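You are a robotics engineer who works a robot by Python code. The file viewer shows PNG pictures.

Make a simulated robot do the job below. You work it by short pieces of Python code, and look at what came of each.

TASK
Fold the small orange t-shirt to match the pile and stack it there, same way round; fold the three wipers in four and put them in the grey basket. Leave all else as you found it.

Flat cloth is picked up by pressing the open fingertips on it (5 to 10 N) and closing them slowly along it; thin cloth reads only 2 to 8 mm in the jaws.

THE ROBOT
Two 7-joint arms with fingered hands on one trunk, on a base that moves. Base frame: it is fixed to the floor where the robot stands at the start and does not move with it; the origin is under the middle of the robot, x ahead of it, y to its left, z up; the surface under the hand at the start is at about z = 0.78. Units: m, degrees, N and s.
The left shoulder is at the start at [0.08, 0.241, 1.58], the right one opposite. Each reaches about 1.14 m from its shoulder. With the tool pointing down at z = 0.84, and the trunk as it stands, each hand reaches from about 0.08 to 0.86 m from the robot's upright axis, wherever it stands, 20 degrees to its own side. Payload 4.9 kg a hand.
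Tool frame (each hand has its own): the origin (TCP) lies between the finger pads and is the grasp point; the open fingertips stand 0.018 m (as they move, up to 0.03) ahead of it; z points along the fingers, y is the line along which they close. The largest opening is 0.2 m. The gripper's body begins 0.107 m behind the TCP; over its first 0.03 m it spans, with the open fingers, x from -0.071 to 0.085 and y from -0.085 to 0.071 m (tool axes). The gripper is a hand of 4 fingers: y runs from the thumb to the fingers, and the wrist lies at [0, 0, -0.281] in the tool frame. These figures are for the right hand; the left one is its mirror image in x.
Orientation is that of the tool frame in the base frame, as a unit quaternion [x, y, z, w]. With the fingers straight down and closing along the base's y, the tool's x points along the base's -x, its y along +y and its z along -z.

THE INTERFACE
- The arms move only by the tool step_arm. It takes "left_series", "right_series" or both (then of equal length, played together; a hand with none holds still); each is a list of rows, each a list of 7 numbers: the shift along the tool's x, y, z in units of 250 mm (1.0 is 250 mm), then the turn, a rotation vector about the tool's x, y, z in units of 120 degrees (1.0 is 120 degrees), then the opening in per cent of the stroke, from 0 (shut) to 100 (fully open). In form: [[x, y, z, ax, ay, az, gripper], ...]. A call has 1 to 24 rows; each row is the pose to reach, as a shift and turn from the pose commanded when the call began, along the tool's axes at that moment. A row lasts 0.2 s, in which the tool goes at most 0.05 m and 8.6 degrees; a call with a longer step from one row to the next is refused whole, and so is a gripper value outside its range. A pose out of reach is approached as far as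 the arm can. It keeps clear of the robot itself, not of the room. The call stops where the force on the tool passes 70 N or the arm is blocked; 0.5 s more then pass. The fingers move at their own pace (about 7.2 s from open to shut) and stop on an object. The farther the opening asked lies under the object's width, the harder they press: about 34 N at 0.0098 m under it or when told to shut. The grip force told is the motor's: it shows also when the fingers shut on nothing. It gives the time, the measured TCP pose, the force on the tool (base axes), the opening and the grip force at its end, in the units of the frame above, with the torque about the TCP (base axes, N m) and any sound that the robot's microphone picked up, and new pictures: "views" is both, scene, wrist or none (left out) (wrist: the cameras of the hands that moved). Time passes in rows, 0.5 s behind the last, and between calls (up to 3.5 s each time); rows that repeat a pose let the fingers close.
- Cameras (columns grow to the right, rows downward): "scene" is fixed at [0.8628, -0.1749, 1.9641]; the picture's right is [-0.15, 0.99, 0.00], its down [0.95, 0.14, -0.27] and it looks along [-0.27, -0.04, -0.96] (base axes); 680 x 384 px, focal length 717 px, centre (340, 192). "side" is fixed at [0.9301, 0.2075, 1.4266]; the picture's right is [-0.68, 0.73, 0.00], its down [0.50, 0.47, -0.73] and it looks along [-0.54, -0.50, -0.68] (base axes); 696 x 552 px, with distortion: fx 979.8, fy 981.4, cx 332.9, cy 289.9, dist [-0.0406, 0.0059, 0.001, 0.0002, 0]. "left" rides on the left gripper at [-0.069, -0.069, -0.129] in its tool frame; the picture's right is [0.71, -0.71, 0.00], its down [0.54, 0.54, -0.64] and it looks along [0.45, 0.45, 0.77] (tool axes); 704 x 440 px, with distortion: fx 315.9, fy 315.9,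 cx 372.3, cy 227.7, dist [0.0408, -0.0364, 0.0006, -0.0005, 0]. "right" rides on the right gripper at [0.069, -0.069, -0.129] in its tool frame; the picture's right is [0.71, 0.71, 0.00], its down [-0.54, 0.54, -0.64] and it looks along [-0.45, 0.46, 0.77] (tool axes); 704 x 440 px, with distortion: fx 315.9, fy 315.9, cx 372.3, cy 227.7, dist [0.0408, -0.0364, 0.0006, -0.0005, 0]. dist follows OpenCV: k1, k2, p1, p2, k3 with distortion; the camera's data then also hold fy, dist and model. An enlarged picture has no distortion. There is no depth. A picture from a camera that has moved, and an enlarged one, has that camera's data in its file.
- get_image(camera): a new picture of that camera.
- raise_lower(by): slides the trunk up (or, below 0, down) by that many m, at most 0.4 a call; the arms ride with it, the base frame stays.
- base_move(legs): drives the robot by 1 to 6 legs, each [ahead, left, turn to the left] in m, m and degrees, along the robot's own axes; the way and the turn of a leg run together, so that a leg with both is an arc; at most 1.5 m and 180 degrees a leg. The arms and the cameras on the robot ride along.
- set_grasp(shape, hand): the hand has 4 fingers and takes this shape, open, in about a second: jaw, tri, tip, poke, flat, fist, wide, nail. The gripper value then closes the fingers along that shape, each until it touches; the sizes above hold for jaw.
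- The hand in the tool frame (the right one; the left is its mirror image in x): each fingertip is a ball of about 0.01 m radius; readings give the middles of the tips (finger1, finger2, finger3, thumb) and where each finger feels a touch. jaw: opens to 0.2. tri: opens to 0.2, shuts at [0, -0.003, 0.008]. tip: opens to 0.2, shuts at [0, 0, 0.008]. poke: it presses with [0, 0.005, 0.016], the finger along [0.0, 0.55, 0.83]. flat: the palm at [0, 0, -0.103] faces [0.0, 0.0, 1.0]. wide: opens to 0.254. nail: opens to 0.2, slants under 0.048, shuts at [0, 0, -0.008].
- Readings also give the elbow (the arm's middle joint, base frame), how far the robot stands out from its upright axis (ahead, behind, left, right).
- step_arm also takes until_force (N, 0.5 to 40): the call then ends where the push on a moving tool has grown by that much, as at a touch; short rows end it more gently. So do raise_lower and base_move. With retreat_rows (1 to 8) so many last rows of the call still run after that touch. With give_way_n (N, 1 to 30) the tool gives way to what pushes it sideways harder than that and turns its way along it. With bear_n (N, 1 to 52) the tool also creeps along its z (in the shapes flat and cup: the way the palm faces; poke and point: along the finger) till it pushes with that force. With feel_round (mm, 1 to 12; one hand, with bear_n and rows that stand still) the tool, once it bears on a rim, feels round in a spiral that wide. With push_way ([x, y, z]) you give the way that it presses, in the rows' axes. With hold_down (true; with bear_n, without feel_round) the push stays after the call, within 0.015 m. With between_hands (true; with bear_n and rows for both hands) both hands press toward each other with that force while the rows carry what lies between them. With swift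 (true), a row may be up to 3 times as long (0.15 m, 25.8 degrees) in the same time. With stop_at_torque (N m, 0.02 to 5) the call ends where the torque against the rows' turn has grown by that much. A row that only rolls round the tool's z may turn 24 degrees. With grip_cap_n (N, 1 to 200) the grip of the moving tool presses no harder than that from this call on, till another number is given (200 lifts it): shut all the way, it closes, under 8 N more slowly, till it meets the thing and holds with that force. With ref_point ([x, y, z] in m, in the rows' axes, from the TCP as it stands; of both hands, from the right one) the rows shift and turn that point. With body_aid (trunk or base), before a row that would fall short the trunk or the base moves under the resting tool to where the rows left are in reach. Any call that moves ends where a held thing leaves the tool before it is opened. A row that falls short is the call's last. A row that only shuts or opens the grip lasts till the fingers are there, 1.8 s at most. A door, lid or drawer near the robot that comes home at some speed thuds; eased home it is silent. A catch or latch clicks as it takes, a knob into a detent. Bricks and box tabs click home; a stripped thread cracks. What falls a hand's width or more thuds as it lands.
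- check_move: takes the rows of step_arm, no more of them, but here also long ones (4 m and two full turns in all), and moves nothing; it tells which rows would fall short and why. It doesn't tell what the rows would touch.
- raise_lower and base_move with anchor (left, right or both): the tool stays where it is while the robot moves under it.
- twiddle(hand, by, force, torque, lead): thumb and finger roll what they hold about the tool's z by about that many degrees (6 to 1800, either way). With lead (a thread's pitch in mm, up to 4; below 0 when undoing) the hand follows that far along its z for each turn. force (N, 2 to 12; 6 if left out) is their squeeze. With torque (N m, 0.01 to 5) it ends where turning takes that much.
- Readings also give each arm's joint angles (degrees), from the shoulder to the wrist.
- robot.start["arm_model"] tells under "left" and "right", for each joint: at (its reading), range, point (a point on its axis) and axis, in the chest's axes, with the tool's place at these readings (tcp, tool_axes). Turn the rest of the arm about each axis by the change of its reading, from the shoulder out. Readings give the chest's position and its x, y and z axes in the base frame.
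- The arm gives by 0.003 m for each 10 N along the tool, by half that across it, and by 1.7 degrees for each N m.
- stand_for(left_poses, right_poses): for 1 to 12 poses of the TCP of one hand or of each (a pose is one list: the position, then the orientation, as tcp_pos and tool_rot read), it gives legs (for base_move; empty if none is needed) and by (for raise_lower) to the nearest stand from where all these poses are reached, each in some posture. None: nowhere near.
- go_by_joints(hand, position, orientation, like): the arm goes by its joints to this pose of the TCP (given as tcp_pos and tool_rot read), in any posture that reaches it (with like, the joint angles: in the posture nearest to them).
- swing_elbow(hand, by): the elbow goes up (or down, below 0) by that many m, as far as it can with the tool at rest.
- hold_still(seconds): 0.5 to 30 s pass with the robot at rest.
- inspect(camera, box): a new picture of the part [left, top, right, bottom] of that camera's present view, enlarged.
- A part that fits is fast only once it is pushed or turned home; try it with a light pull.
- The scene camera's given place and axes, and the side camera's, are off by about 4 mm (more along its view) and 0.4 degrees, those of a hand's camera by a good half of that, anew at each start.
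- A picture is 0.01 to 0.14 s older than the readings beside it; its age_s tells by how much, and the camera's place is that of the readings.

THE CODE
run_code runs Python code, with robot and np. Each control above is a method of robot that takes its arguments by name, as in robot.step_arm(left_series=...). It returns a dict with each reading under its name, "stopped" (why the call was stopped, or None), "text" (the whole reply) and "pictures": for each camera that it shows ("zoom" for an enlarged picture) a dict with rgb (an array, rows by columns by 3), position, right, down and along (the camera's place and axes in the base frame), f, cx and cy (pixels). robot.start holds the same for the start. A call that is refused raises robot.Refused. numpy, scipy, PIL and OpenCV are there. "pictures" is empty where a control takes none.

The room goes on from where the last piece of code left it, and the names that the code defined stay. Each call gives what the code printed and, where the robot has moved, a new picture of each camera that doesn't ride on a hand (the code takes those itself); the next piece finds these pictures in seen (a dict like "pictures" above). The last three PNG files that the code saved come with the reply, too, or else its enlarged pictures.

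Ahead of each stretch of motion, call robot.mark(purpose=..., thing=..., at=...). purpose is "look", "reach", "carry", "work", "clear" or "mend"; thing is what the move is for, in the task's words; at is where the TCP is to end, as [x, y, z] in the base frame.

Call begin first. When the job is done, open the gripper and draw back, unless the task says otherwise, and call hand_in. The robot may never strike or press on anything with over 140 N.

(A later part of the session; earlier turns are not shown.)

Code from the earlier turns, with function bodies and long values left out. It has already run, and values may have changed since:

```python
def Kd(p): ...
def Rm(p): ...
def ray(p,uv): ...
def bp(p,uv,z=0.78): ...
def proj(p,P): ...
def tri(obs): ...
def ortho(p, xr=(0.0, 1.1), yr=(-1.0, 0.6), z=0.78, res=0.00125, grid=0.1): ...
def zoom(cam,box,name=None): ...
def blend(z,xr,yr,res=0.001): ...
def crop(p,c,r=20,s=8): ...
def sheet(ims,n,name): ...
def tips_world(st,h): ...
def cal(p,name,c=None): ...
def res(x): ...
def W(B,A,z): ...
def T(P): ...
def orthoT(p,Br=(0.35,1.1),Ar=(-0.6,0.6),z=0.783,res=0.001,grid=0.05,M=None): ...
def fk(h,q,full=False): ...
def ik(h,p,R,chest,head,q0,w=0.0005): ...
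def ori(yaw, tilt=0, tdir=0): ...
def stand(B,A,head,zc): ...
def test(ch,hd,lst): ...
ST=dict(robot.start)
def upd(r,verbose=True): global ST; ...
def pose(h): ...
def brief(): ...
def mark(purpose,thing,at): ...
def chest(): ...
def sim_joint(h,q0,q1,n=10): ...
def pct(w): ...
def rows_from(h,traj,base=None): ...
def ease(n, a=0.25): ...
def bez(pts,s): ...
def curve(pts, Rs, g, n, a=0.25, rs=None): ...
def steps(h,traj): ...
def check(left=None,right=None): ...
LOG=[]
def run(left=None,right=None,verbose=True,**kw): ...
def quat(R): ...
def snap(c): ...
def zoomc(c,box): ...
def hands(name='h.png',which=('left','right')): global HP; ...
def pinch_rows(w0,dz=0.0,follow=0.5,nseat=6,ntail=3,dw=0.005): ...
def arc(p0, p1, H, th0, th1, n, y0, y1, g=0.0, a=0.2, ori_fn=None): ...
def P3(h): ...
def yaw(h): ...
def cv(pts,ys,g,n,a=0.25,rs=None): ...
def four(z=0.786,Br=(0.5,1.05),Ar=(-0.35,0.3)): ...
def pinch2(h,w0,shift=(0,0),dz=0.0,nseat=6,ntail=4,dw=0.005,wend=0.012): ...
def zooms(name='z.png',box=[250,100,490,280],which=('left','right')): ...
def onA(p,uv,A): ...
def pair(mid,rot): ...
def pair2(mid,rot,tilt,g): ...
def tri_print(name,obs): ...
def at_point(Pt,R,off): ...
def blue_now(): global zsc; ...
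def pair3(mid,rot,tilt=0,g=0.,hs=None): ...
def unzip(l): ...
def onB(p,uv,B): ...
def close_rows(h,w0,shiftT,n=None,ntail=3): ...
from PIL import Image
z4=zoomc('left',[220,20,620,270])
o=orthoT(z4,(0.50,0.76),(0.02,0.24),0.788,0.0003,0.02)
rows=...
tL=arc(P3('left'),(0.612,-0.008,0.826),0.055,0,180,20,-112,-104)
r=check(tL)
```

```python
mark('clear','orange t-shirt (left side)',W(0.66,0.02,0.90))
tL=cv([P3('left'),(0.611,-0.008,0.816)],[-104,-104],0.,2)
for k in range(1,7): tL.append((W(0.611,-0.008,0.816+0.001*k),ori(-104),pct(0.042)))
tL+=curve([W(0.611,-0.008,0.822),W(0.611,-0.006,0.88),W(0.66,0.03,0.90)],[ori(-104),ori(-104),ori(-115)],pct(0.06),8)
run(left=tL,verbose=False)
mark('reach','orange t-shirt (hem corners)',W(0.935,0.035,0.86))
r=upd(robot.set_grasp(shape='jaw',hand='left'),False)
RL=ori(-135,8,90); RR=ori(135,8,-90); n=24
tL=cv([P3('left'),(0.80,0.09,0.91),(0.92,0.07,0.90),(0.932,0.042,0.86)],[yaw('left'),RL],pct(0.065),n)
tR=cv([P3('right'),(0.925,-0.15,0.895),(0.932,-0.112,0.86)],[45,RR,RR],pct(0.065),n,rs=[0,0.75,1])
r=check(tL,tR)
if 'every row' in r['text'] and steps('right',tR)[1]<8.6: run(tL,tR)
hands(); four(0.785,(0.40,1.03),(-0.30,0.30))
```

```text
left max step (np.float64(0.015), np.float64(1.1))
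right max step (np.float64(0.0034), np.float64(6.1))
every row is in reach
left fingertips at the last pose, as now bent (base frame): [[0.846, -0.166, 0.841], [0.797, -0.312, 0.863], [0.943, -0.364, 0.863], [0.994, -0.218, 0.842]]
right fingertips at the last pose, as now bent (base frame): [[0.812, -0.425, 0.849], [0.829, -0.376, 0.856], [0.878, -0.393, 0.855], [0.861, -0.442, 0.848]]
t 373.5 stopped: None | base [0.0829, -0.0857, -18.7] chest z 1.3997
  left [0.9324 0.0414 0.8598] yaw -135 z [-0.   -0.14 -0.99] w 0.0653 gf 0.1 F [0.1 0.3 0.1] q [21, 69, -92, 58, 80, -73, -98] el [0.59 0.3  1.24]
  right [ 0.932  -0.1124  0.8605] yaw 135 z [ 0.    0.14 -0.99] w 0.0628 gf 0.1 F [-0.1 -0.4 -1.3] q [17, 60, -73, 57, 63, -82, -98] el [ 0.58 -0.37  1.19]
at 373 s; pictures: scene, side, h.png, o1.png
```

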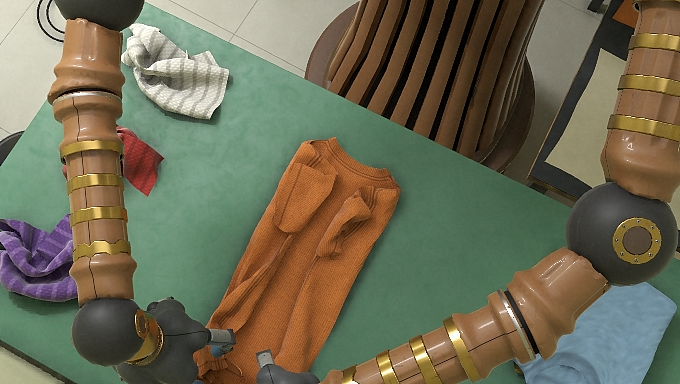

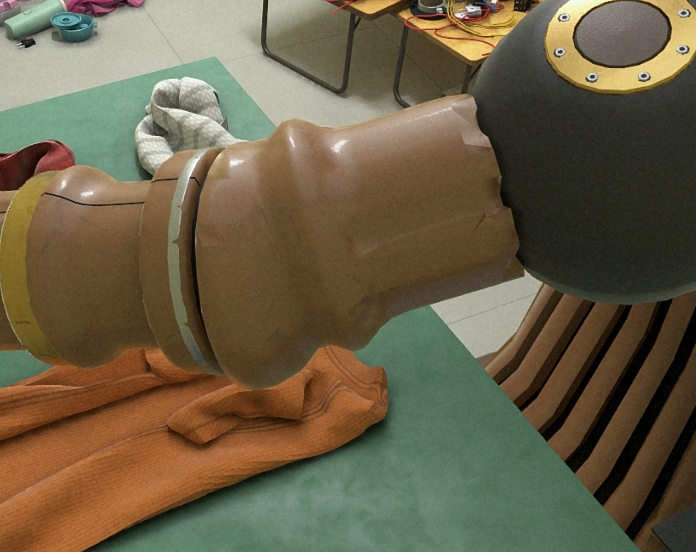

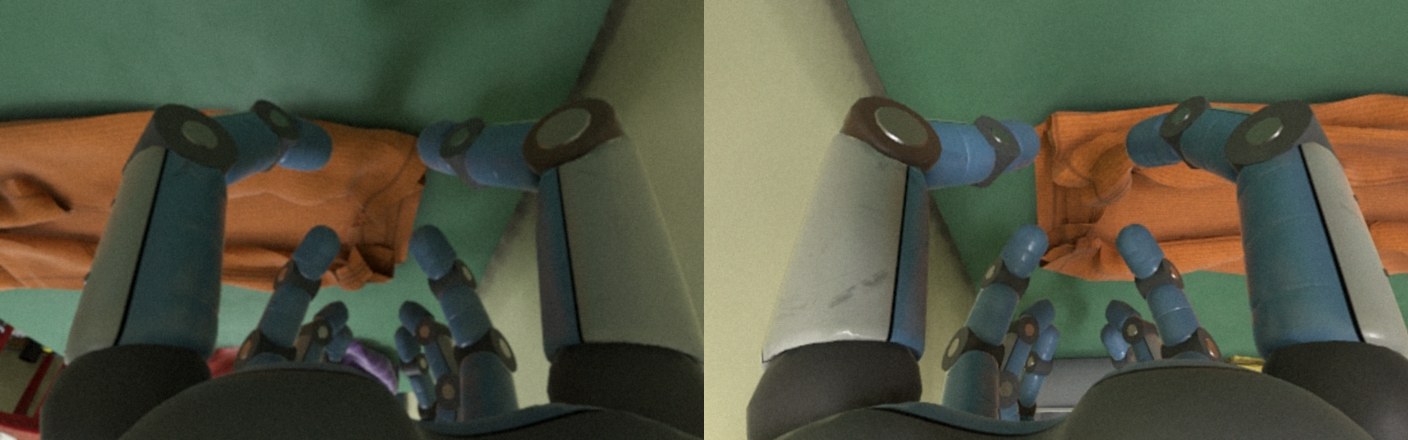

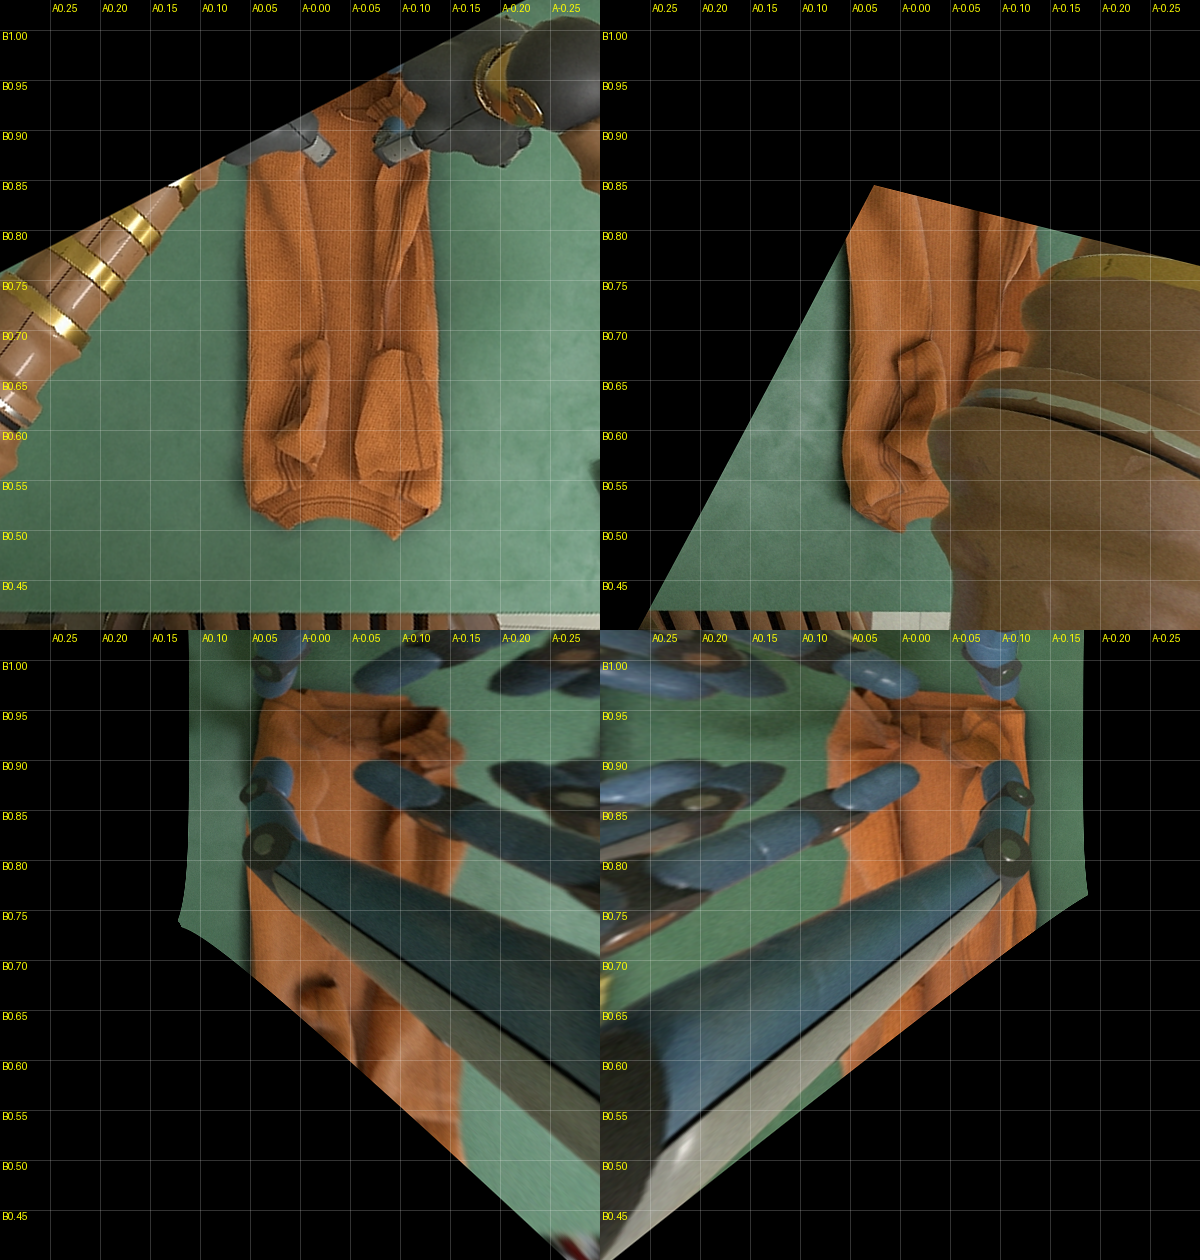

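```python
mark('reach','orange t-shirt (hem corners)',W(0.93,-0.038,0.80))
tL=cv([P3('left'),(0.942,0.027,0.845),(0.942,0.026,0.808)],[RL,RL],pct(0.065),8)
tR=cv([P3('right'),(0.940,-0.102,0.845),(0.940,-0.102,0.808)],[RR,RR],pct(0.065),8)
r=check(tL,tR)
if 'every row' in r['text']:
    run(tL,tR)
    rows=[[0,0,min(1,(k+1)/3)*0.007/0.25,0,0,0,pct(0.065)] for k in range(6)]
    r=upd(robot.step_arm(left_series=rows,right_series=rows,bear_n=10)); LOG.append(r['text'])
    print(r['text'])
hands()
```

```text
left max step (np.float64(0.0086), np.float64(0.2))
right max step (np.float64(0.0084), np.float64(0.2))
every row is in reach
left fingertips at the last pose, as now bent (base frame): [[0.88, -0.246, 0.796], [0.861, -0.301, 0.805], [0.917, -0.321, 0.805], [0.937, -0.265, 0.797]]
right fingertips at the last pose, as now bent (base frame): [[0.818, -0.42, 0.796], [0.837, -0.364, 0.804], [0.894, -0.383, 0.803], [0.875, -0.439, 0.795]]
t 376.1 stopped: None | base [0.0829, -0.0857, -18.7] chest z 1.4007
  left [0.942  0.0265 0.8087] yaw -135 z [ 0.   -0.14 -0.99] w 0.0653 gf 0.1 F [-0.2  0.8 -0.3] q [15, 66, -90, 48, 79, -69, -102] el [0.59 0.26 1.22]
  right [ 0.9408 -0.1021  0.8074] yaw 136 z [-0.    0.14 -0.99] w 0.0628 gf 0.1 F [-0.3  0.1 -0.4] q [12, 60, -73, 46, 64, -76, -104] el [ 0.58 -0.33  1.18]
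t 377.8 stopped: None | base [0.0829, -0.0857, -18.7] chest z 1.4007
  left [0.9419 0.0251 0.8031] yaw -135 z [ 0.01 -0.13 -0.99] w 0.0658 gf 0.1 F [-1.2  2.1  9.5] q [14, 66, -90, 45, 78, -69, -103] el [0.59 0.25 1.22]
  right [ 0.9411 -0.1021  0.8034] yaw 135 z [ 0.    0.13 -0.99] w 0.0642 gf 0.1 F [-1.3 -1.9 10.8] q [11, 60, -73, 44, 63, -75, -104] el [ 0.58 -0.33  1.19]
time: 377.8
left_tcp_pos: [0.8988, -0.2829, 0.8031]
left_tool_rot: [0.846, -0.529, 0.017, 0.062]
left_wrist_force: [-0.4, 2.4, 9.5]
left_mean force: [0.01, 3.05, 11.95]
left_wrist_torque: [0.43, 0.33, 0.09]
left_gripper_width: 0.0658
left_gripper_force: 0.1
left_shape: jaw
left_fingertips: [[-0.0425, 0.0002, 0.0083], [-0.0002, 0.0418, 0.0083], [0.042, -0.0003, 0.0083], [-0.0004, -0.0421, 0.0077]]
left_touch: [[-0.0402, -0.006, 0.0189], -, -, [-0.0058, -0.0435, 0.0186]]
left_joint angles: [13.8, 65.7, -90.0, 45.4, 78.3, -68.7, -103.2]
left_elbow: [0.637, 0.042, 1.217]
right_tcp_pos: [0.8566, -0.4029, 0.8034]
right_tool_rot: [-0.226, 0.972, 0.054, 0.035]
right_wrist_force: [-1.9, -1.4, 10.8]
right_mean force: [-1.9, -1.46, 11.63]
right_wrist_torque: [-0.15, 0.05, 0.13]
right_gripper_width: 0.0642
right_gripper_force: 0.1
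right_shape: jaw
right_fingertips: [[0.042, -0.0004, 0.0079], [0.0, 0.0424, 0.0076], [-0.0421, 0.0001, 0.0091], [0.0002, -0.0408, 0.0083]]
right_touch: [[0.0413, -0.0063, 0.0186], -, -, [0.006, -0.0428, 0.0186]]
right_joint angles: [10.6, 59.6, -73.3, 44.3, 63.4, -75.0, -103.8]
right_elbow: [0.442, -0.496, 1.1851]
left joints allow a turn about the tool's z of: [60.0, -280.0]
right joints allow a turn about the tool's z of: [290.0, -60.0]
trunk travel left (down, up): [-0.418, 0.422]
robot x, y, heading: [0.0829, -0.0857, -18.7]
stands out: [0.91, 0.3, 0.38, 0.36]
chest position: [0.0876, -0.087, 1.4007]
chest axes: [[0.9475, -0.3197, -0.0042], [0.3197, 0.9475, -0.0001], [0.004, -0.0013, 1.0]]
at 378 s; pictures: scene, side, h.png
```

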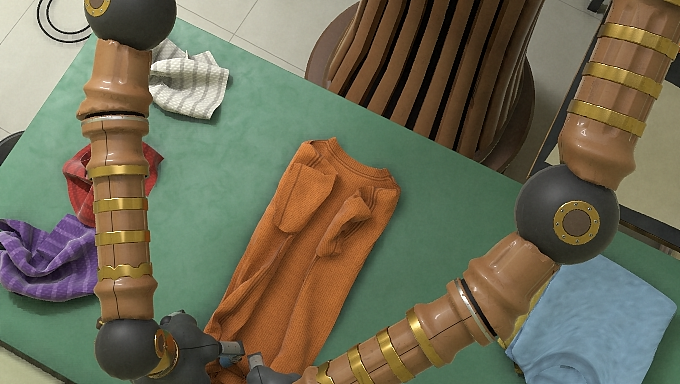

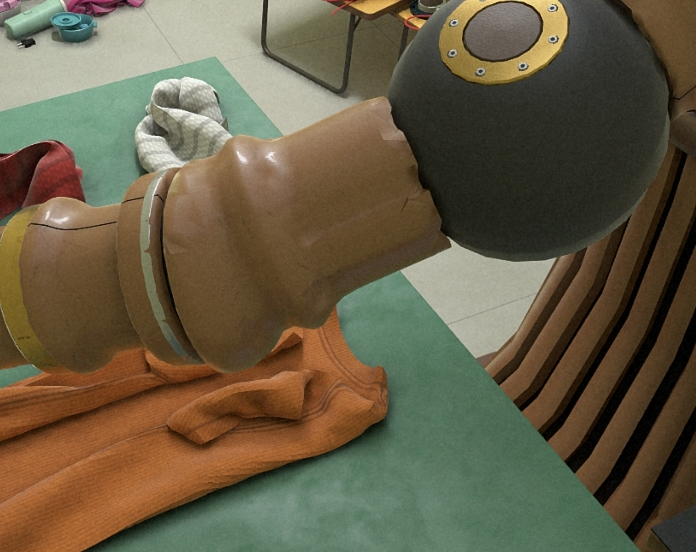

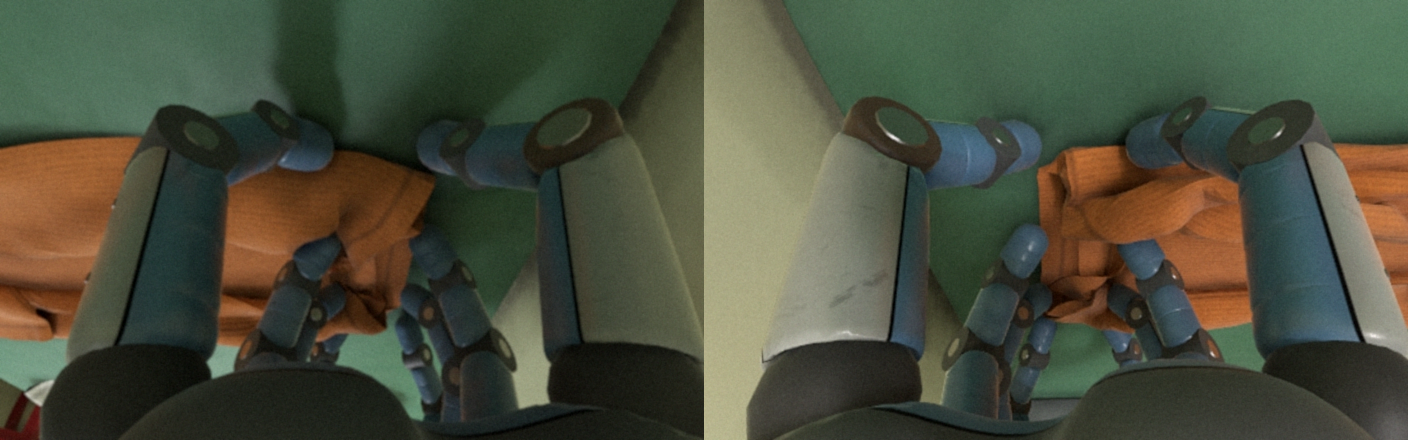

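```python
RL=ori(-135,2,90); RR=ori(135,2,-90)
tL=cv([P3('left'),(0.940,0.029,0.798)],[pose('left')[1],RL],pct(0.065),4); tL+=[tL[-1]]*2
tR=cv([P3('right'),(0.938,-0.104,0.798)],[pose('right')[1],RR],pct(0.065),4); tR+=[tR[-1]]*2
r=check(tL,tR)
if 'every row' in r['text']:
    r=run(tL,tR,bear_n=10)
    print([l for l in r['text'].split('\n') if 'touch' in l])
hands()
```

```text
left max step (np.float64(0.002), np.float64(1.6))
right max step (np.float64(0.002), np.float64(1.6))
every row is in reach
left fingertips at the last pose, as now bent (base frame): [[0.88, -0.242, 0.785], [0.86, -0.298, 0.787], [0.917, -0.317, 0.787], [0.936, -0.261, 0.785]]
right fingertips at the last pose, as now bent (base frame): [[0.815, -0.42, 0.784], [0.834, -0.363, 0.787], [0.89, -0.383, 0.786], [0.87, -0.438, 0.784]]
t 379.6 stopped: None | base [0.0829, -0.0857, -18.7] chest z 1.4008
  left [0.9412 0.0273 0.8004] yaw -135 z [ 0.   -0.04 -1.  ] w 0.0658 gf 0.1 F [ 0.1 -2.   9.5] q [11, 66, -92, 44, 76, -70, -101] el [0.59 0.23 1.22]
  right [ 0.9383 -0.101   0.8012] yaw 135 z [ 0.    0.04 -1.  ] w 0.0633 gf 0.0 F [ 2.6  1.6 11.2] q [8, 60, -75, 43, 61, -76, -101] el [ 0.58 -0.31  1.19]
['left_touch: [[-0.0399, -0.0058, 0.0188], -, -, [-0.0067, -0.0456, 0.0185]]', 'right_touch: [[0.04, -0.0062, 0.0198], -, -, [0.0064, -0.0455, 0.0199]]']
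at 380 s; pictures: scene, side, h.png
```

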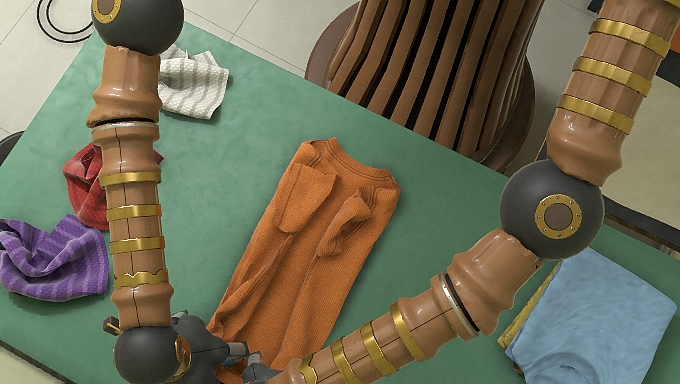

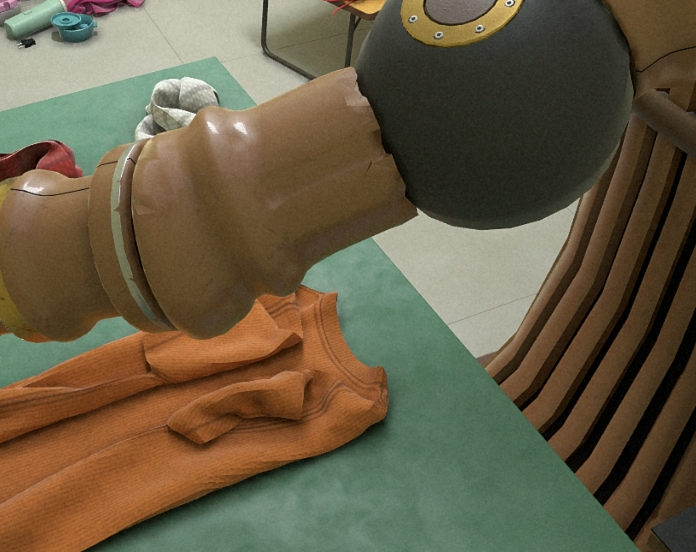

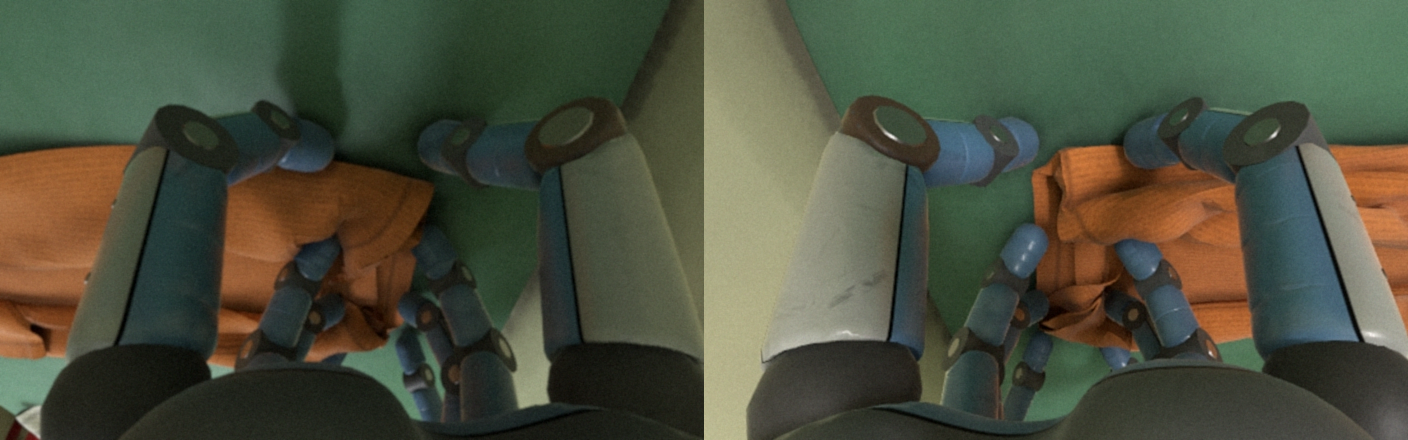

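```python
rl=pinch2('left',0.065,shift=(-0.014,-0.002),nseat=1); rr=pinch2('right',0.065,shift=(-0.014,0.002),nseat=1)
for rows in (rl,rr):
    for k,rw in enumerate(rows): rw[2]=min(1,k/10)*0.0015/0.25
r=upd(robot.step_arm(left_series=rl,right_series=rr,bear_n=9)); LOG.append(r['text'])
print([l for l in r['text'].split('\n') if 'touch' in l or 'fingertips' in l])
hands()
```

```text
t 383.6 stopped: None | base [0.0829, -0.0857, -18.7] chest z 1.4009
  left [0.9272 0.0262 0.7938] yaw -135 z [-0.   -0.05 -1.  ] w 0.0298 gf 24.7 F [ 3.7  0.3 10. ] q [13, 66, -92, 48, 75, -71, -98] el [0.59 0.24 1.22]
  right [ 0.9254 -0.1005  0.7953] yaw 135 z [ 0.    0.05 -1.  ] w 0.0348 gf 24.5 F [2.7 0.4 9.9] q [11, 59, -76, 48, 60, -77, -99] el [ 0.58 -0.32  1.18]
['left_fingertips: [[-0.0119, -0.0042, 0.0024], [-0.0004, 0.0129, 0.0018], [0.0129, -0.0025, 0.0019], [0.0004, -0.0137, 0.0023]]', 'left_touch: [-, -, -, [-0.006, -0.0135, 0.0127]]', 'right_fingertips: [[0.0149, -0.0024, 0.0019], [-0.0013, 0.0161, 0.0007], [-0.0117, 0.0002, -0.0005], [0.0, -0.0173, 0.003]]']
at 384 s; pictures: scene, side, h.png
```

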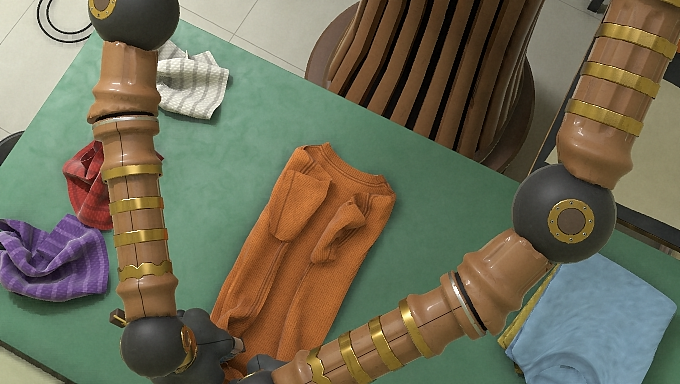

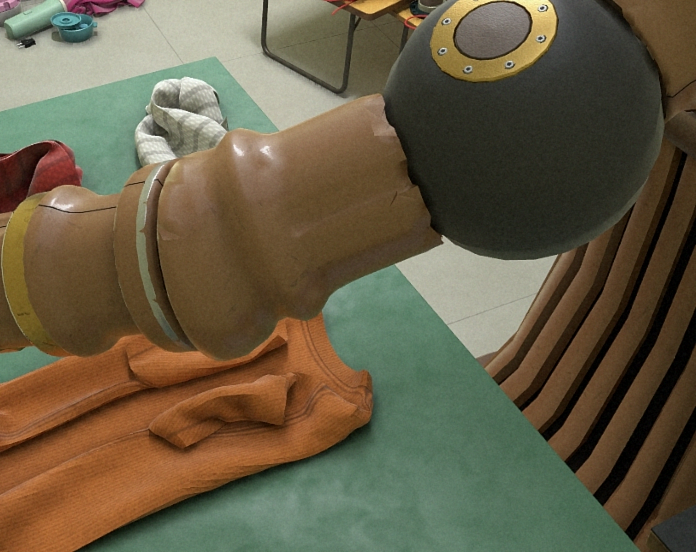

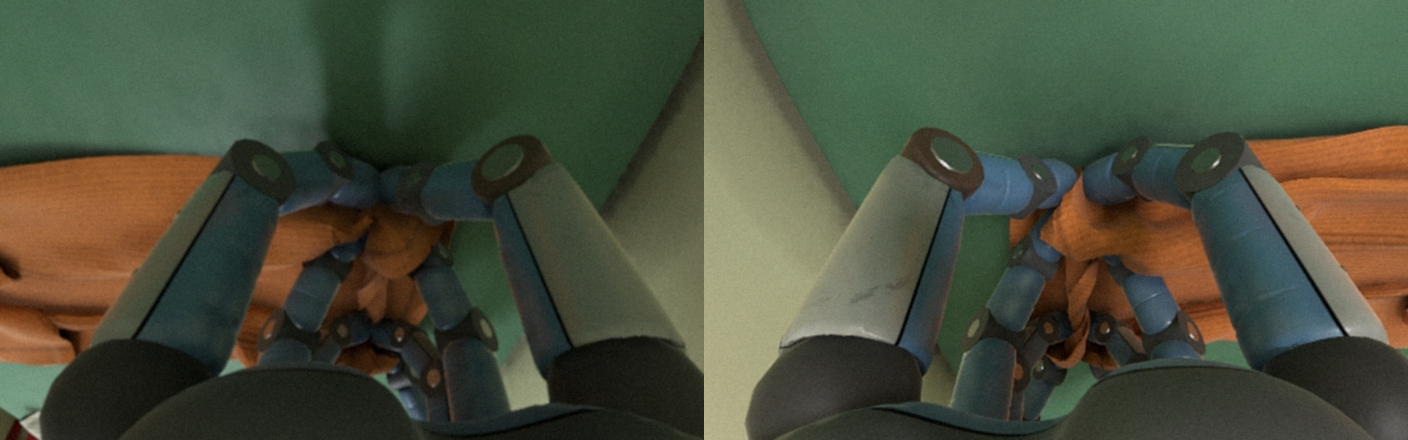

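```python
mark('work','orange t-shirt (fold hem to shoulders)',W(0.755,-0.04,0.95))
n=16
RL2=ori(-135,18,160); RR2=ori(135,18,-160)
tL=cv([P3('left'),(0.915,0.026,0.83),(0.82,0.024,0.935),(0.755,0.023,0.95)],[pose('left')[1],RL2],0.,n)
tR=cv([P3('right'),(0.913,-0.101,0.83),(0.82,-0.103,0.935),(0.755,-0.105,0.95)],[pose('right')[1],RR2],0.,n)
r=check(tL,tR)
if 'every row' in r['text']: run(tL,tR)
hands(); 
z1=zoomc('side',[0,200,480,552]); Image.fromarray(z1['rgb']).save('z1.png')
z2=zoomc('scene',[170,130,450,384]); Image.fromarray(z2['rgb']).save('z2.png')
```

```text
left max step (np.float64(0.0181), np.float64(1.3))
right max step (np.float64(0.0179), np.float64(1.3))
every row is in reach
left fingertips at the last pose, as now bent (base frame): [[0.72, -0.212, 0.94], [0.71, -0.23, 0.941], [0.729, -0.235, 0.947], [0.733, -0.218, 0.945]]
right fingertips at the last pose, as now bent (base frame): [[0.667, -0.354, 0.94], [0.673, -0.33, 0.943], [0.689, -0.34, 0.949], [0.686, -0.36, 0.945]]
t 387.4 stopped: None | base [0.0829, -0.0857, -18.7] chest z 1.4005
  left [0.754  0.0224 0.9454] yaw -134 z [ 0.28 -0.1  -0.95] w 0.0264 gf 25.0 F [1.2 0.5 0.7] q [42, 70, -101, 114, 53, -79, -59] el [0.52 0.44 1.24]
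  right [ 0.7531 -0.1053  0.9455] yaw 134 z [ 0.28  0.11 -0.95] w 0.0309 gf 25.7 F [ 0.1  0.3 -0.3] q [41, 51, -88, 114, 42, -94, -71] el [ 0.48 -0.49  1.12]
at 388 s; pictures: scene, side, h.png, z1.png, z2.png
```

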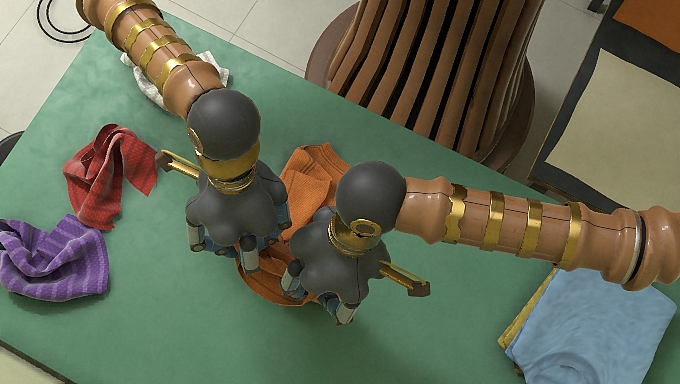

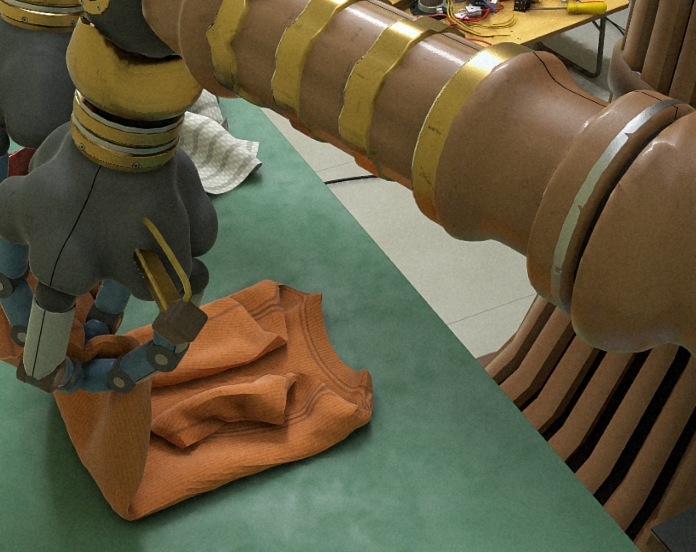

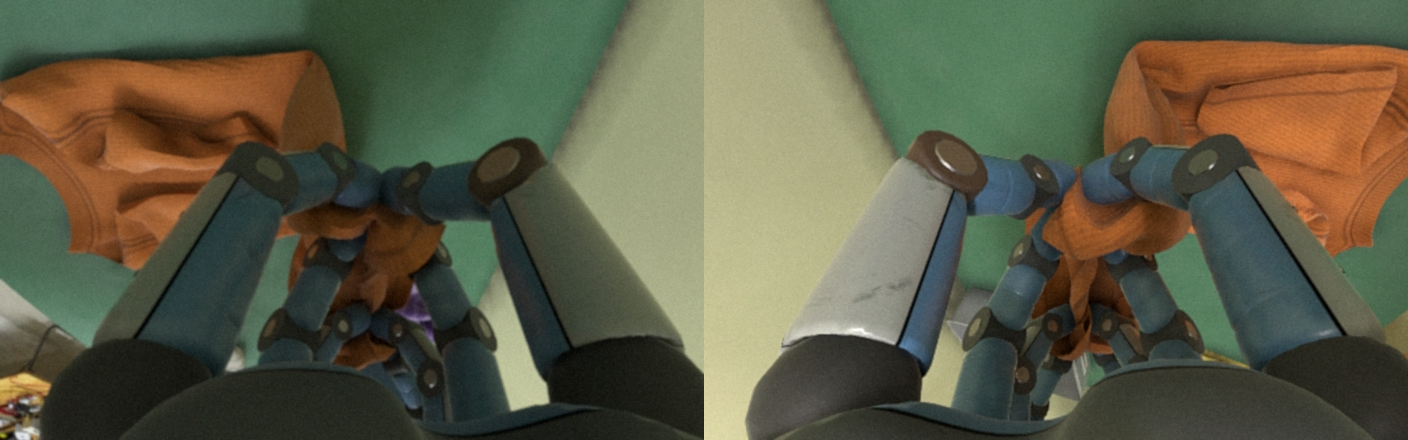

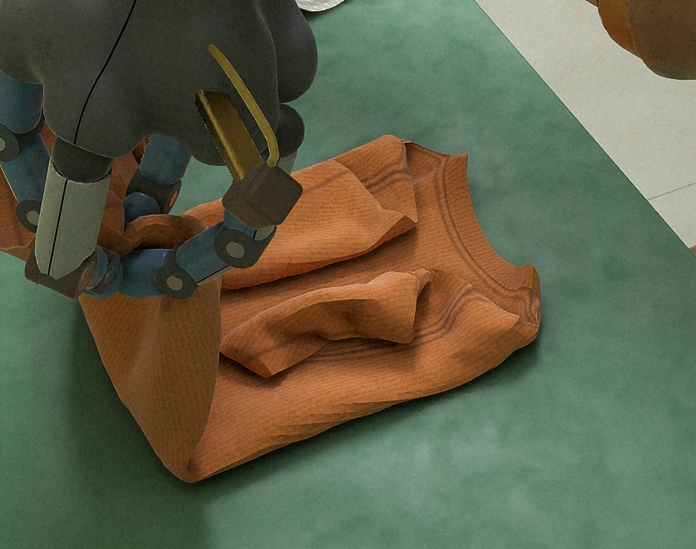

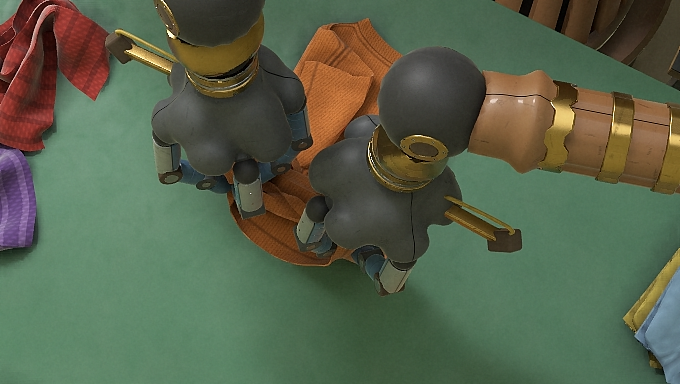

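```python
print('fold corner',T(bp(z1,(190,480),0.785)).round(3),'neck',T(bp(z1,(467,155),0.785)).round(3),T(bp(z1,(535,268),0.785)).round(3))
mark('work','orange t-shirt (fold hem to shoulders)',W(0.56,-0.04,0.835))
n=18
RL3=ori(-135,40,172); RR3=ori(135,40,-172)
tL=cv([P3('left'),(0.69,0.028,0.94),(0.60,0.031,0.88),(0.562,0.030,0.838)],[pose('left')[1],RL3],0.,n)
tR=cv([P3('right'),(0.69,-0.111,0.94),(0.60,-0.115,0.88),(0.560,-0.114,0.838)],[pose('right')[1],RR3],0.,n)
r=check(tL,tR)
if 'every row' in r['text']: run(tL,tR)
hands(); four(0.795,(0.40,0.85),(-0.28,0.2))
```

```text
fold corner [0.748 0.045 0.785] neck [ 0.501 -0.111  0.785] [ 0.511 -0.002  0.785]
left max step (np.float64(0.0152), np.float64(1.6))
right max step (np.float64(0.0152), np.float64(1.6))
every row is in reach
left fingertips at the last pose, as now bent (base frame): [[0.544, -0.143, 0.83], [0.534, -0.162, 0.829], [0.549, -0.165, 0.841], [0.554, -0.149, 0.839]]
right fingertips at the last pose, as now bent (base frame): [[0.485, -0.301, 0.829], [0.491, -0.277, 0.83], [0.502, -0.286, 0.844], [0.501, -0.306, 0.841]]
t 391.7 stopped: None | base [0.0829, -0.0857, -18.7] chest z 1.4005
  left [0.5618 0.029  0.8375] yaw -128 z [ 0.64 -0.09 -0.76] w 0.0264 gf 24.7 F [ 0.6 -1.6  2.3] q [53, 57, -141, 133, -8, -85, -33] el [0.42 0.46 1.13]
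  right [ 0.5598 -0.1128  0.8387] yaw 128 z [ 0.64  0.09 -0.77] w 0.0297 gf 25.3 F [ 1.3  2.6 -0.6] q [64, 46, -140, 132, -12, -86, -46] el [ 0.35 -0.55  1.07]
at 393 s; pictures: scene, side, h.png, o1.png
```

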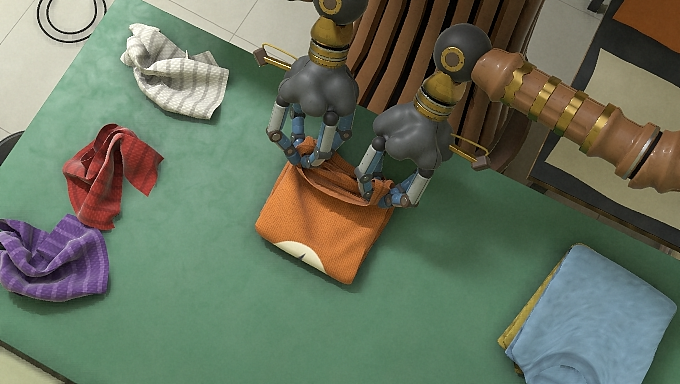

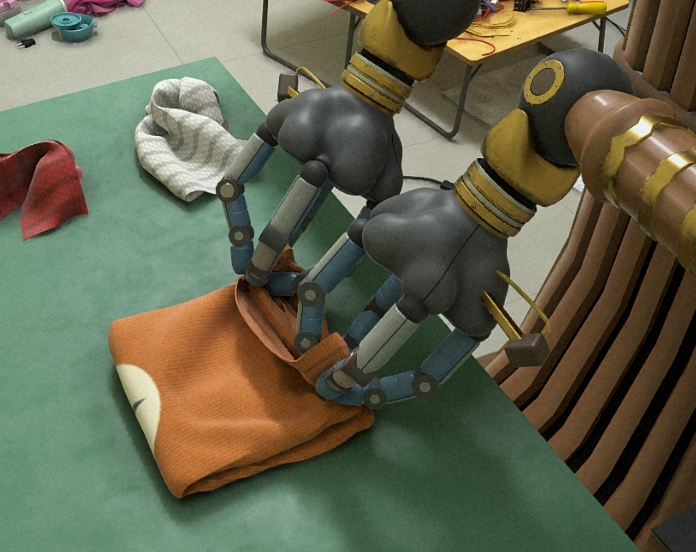

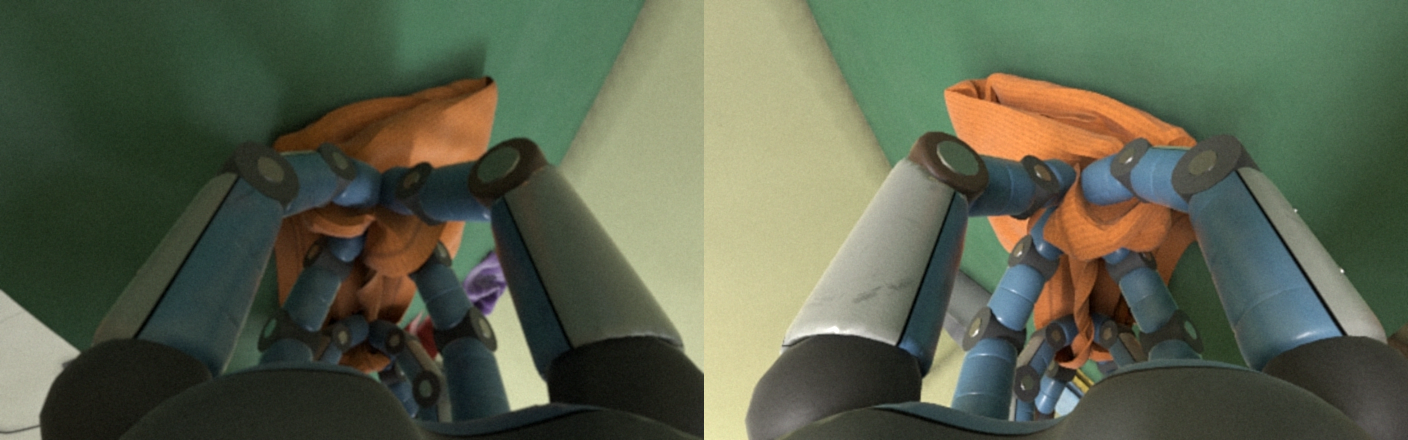

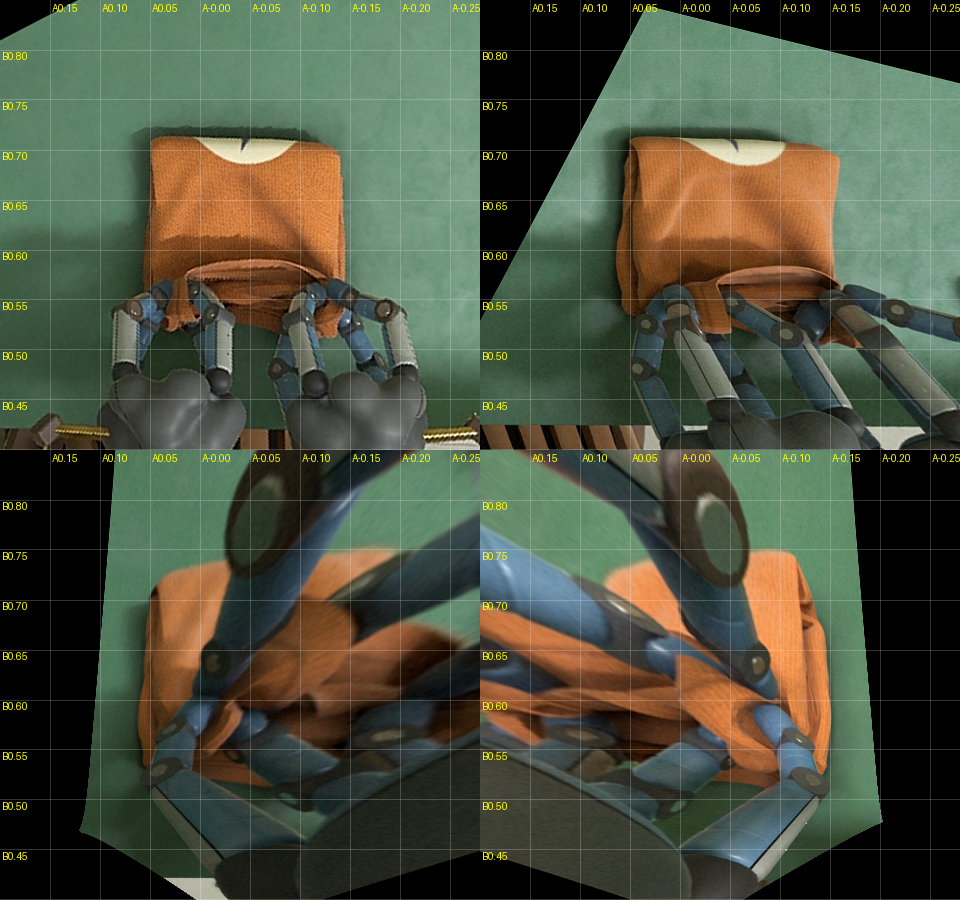

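```python
mark('mend','orange t-shirt (move the fold out to match the pile)',W(0.59,-0.04,0.835))
n=13
RL2=ori(-135,22,163); RR2=ori(135,22,-163)
tL=cv([P3('left'),(0.60,0.030,0.90),(0.69,0.030,0.97),(0.765,0.030,0.94)],[pose('left')[1],RL2],0.,n)
tR=cv([P3('right'),(0.60,-0.114,0.90),(0.69,-0.114,0.97),(0.765,-0.114,0.94)],[pose('right')[1],RR2],0.,n)
RL3=ori(-135,48,174); RR3=ori(135,48,-174); n=16
tL+=cv([(0.765,0.030,0.94),(0.70,0.030,0.925),(0.63,0.031,0.875),(0.594,0.030,0.832)],[RL2,RL3],0.,n)
tR+=cv([(0.765,-0.114,0.94),(0.70,-0.114,0.925),(0.63,-0.115,0.875),(0.592,-0.114,0.832)],[RR2,RR3],0.,n)
r=check(tL,tR)
if 'every row' in r['text']: run(tL,tR)
hands(); four(0.80,(0.40,0.85),(-0.28,0.2))
```

```text
left max step (np.float64(0.0229), np.float64(2.0))
right max step (np.float64(0.023), np.float64(2.0))
every row is in reach
left fingertips at the last pose, as now bent (base frame): [[0.575, -0.153, 0.824], [0.566, -0.173, 0.823], [0.579, -0.175, 0.838], [0.584, -0.158, 0.835]]
right fingertips at the last pose, as now bent (base frame): [[0.516, -0.311, 0.822], [0.523, -0.288, 0.823], [0.532, -0.297, 0.837], [0.53, -0.317, 0.836]]
t 399.9 stopped: None | base [0.0829, -0.0857, -18.7] chest z 1.4007
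  left [0.594  0.0298 0.8331] yaw -125 z [ 0.74 -0.08 -0.67] w 0.0262 gf 24.9 F [0.4 0.4 0.3] q [54, 55, -142, 128, -18, -84, -32] el [0.41 0.46 1.12]
  right [ 0.5923 -0.1145  0.8319] yaw 125 z [ 0.74  0.08 -0.67] w 0.0297 gf 25.3 F [ 0.9  3.6 -0.6] q [66, 44, -142, 128, -22, -82, -46] el [ 0.33 -0.55  1.06]
at 402 s; pictures: scene, side, h.png, o1.png
```

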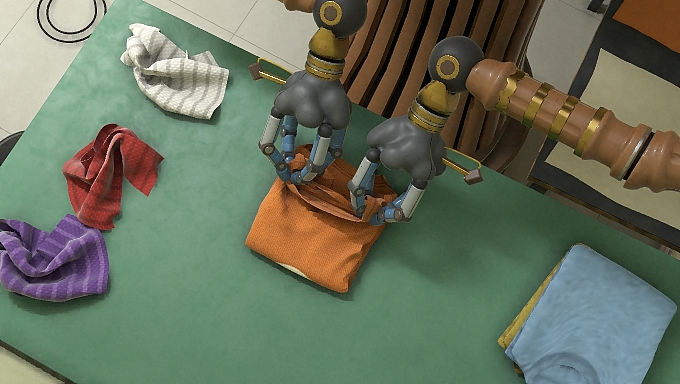

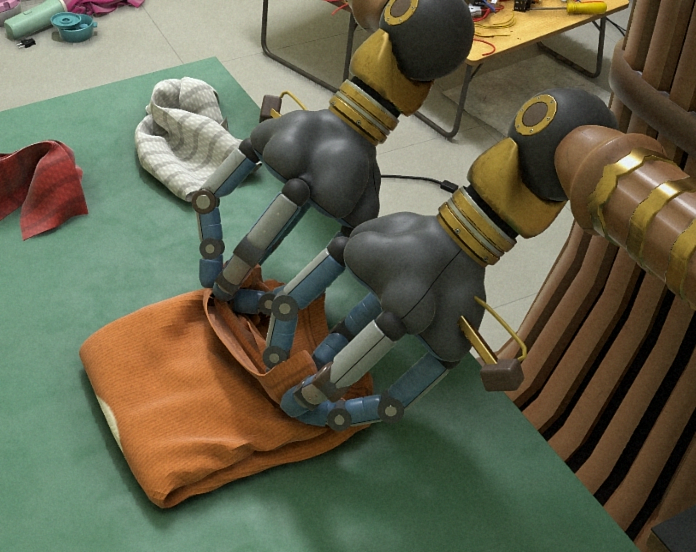

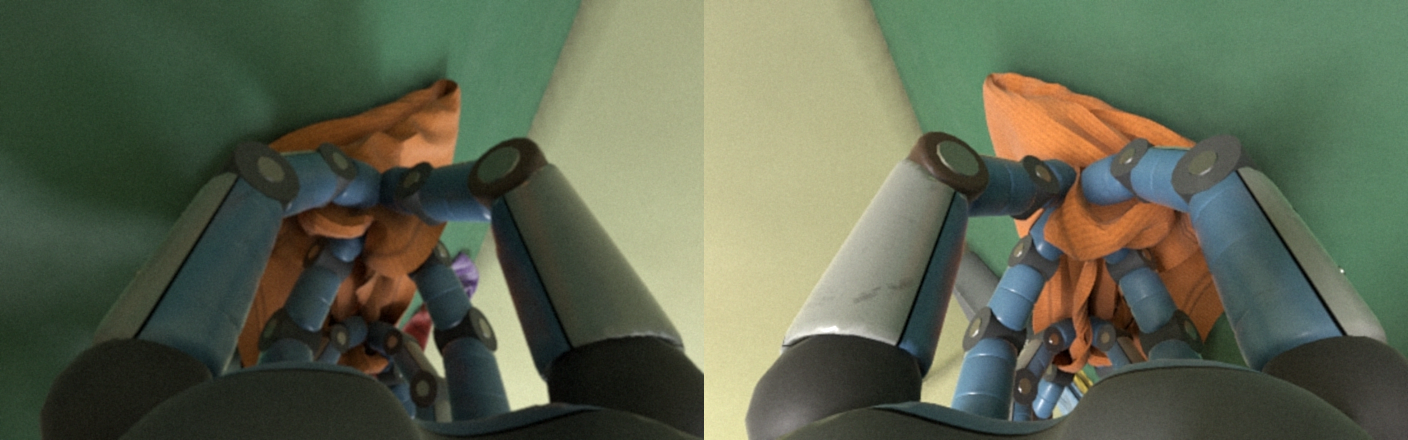

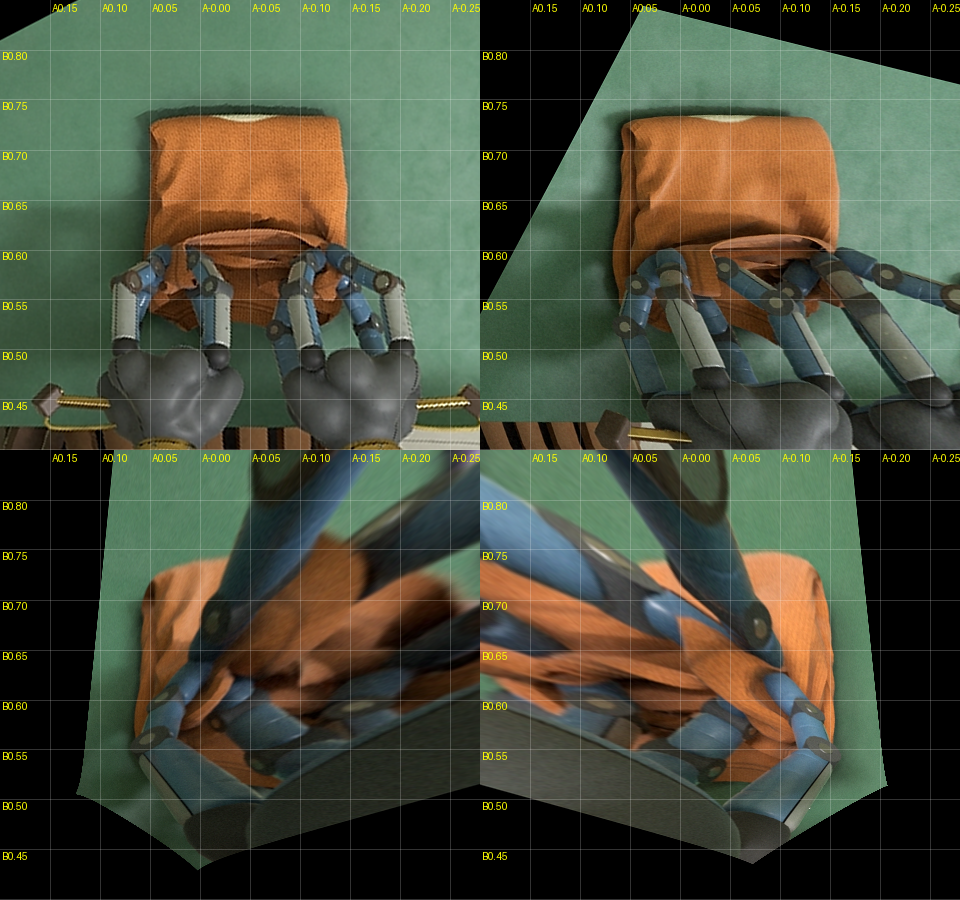

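```python
mark('clear','orange t-shirt (hem)',W(0.56,-0.04,0.89))
tL=[];tR=[]
for k in range(1,7):
    tL.append((W(0.594-0.002*k,0.030,0.832),RL3,pct(0.045))); tR.append((W(0.592-0.002*k,-0.114,0.832),RR3,pct(0.045)))
RL2=ori(-135,25,170); RR2=ori(135,25,-170); n=12
tL+=cv([(0.582,0.030,0.832),(0.54,0.030,0.835),(0.535,0.032,0.86),(0.55,0.034,0.895)],[RL3,RL2],pct(0.045),n)
tR+=cv([(0.580,-0.114,0.832),(0.54,-0.114,0.835),(0.535,-0.116,0.86),(0.55,-0.118,0.895)],[RR3,RR2],pct(0.045),n)
r=check(tL,tR)
if 'every row' in r['text']: run(tL,tR)
hands(); four(0.80,(0.40,0.85),(-0.28,0.2))
```

```text
left max step (np.float64(0.009), np.float64(2.3))
right max step (np.float64(0.0089), np.float64(2.3))
every row is in reach
left fingertips at the last pose, as now bent (base frame): [[0.532, -0.134, 0.888], [0.523, -0.154, 0.888], [0.541, -0.158, 0.896], [0.545, -0.141, 0.894]]
right fingertips at the last pose, as now bent (base frame): [[0.473, -0.301, 0.887], [0.479, -0.277, 0.888], [0.493, -0.287, 0.896], [0.49, -0.308, 0.894]]
t 406.8 stopped: None | base [0.0829, -0.0857, -18.7] chest z 1.4
  left [0.5511 0.0351 0.8926] yaw -132 z [ 0.42 -0.07 -0.9 ] w 0.0449 gf 0.0 F [-0.1  0.8  0.1] q [55, 58, -125, 140, 19, -92, -44] el [0.42 0.47 1.14]
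  right [ 0.5511 -0.1193  0.8941] yaw 132 z [ 0.42  0.07 -0.9 ] w 0.0438 gf 0.0 F [-0.5 -0.4 -0.7] q [65, 41, -124, 139, 11, -99, -61] el [ 0.33 -0.53  1.05]
at 407 s; pictures: scene, side, h.png, o1.png
```

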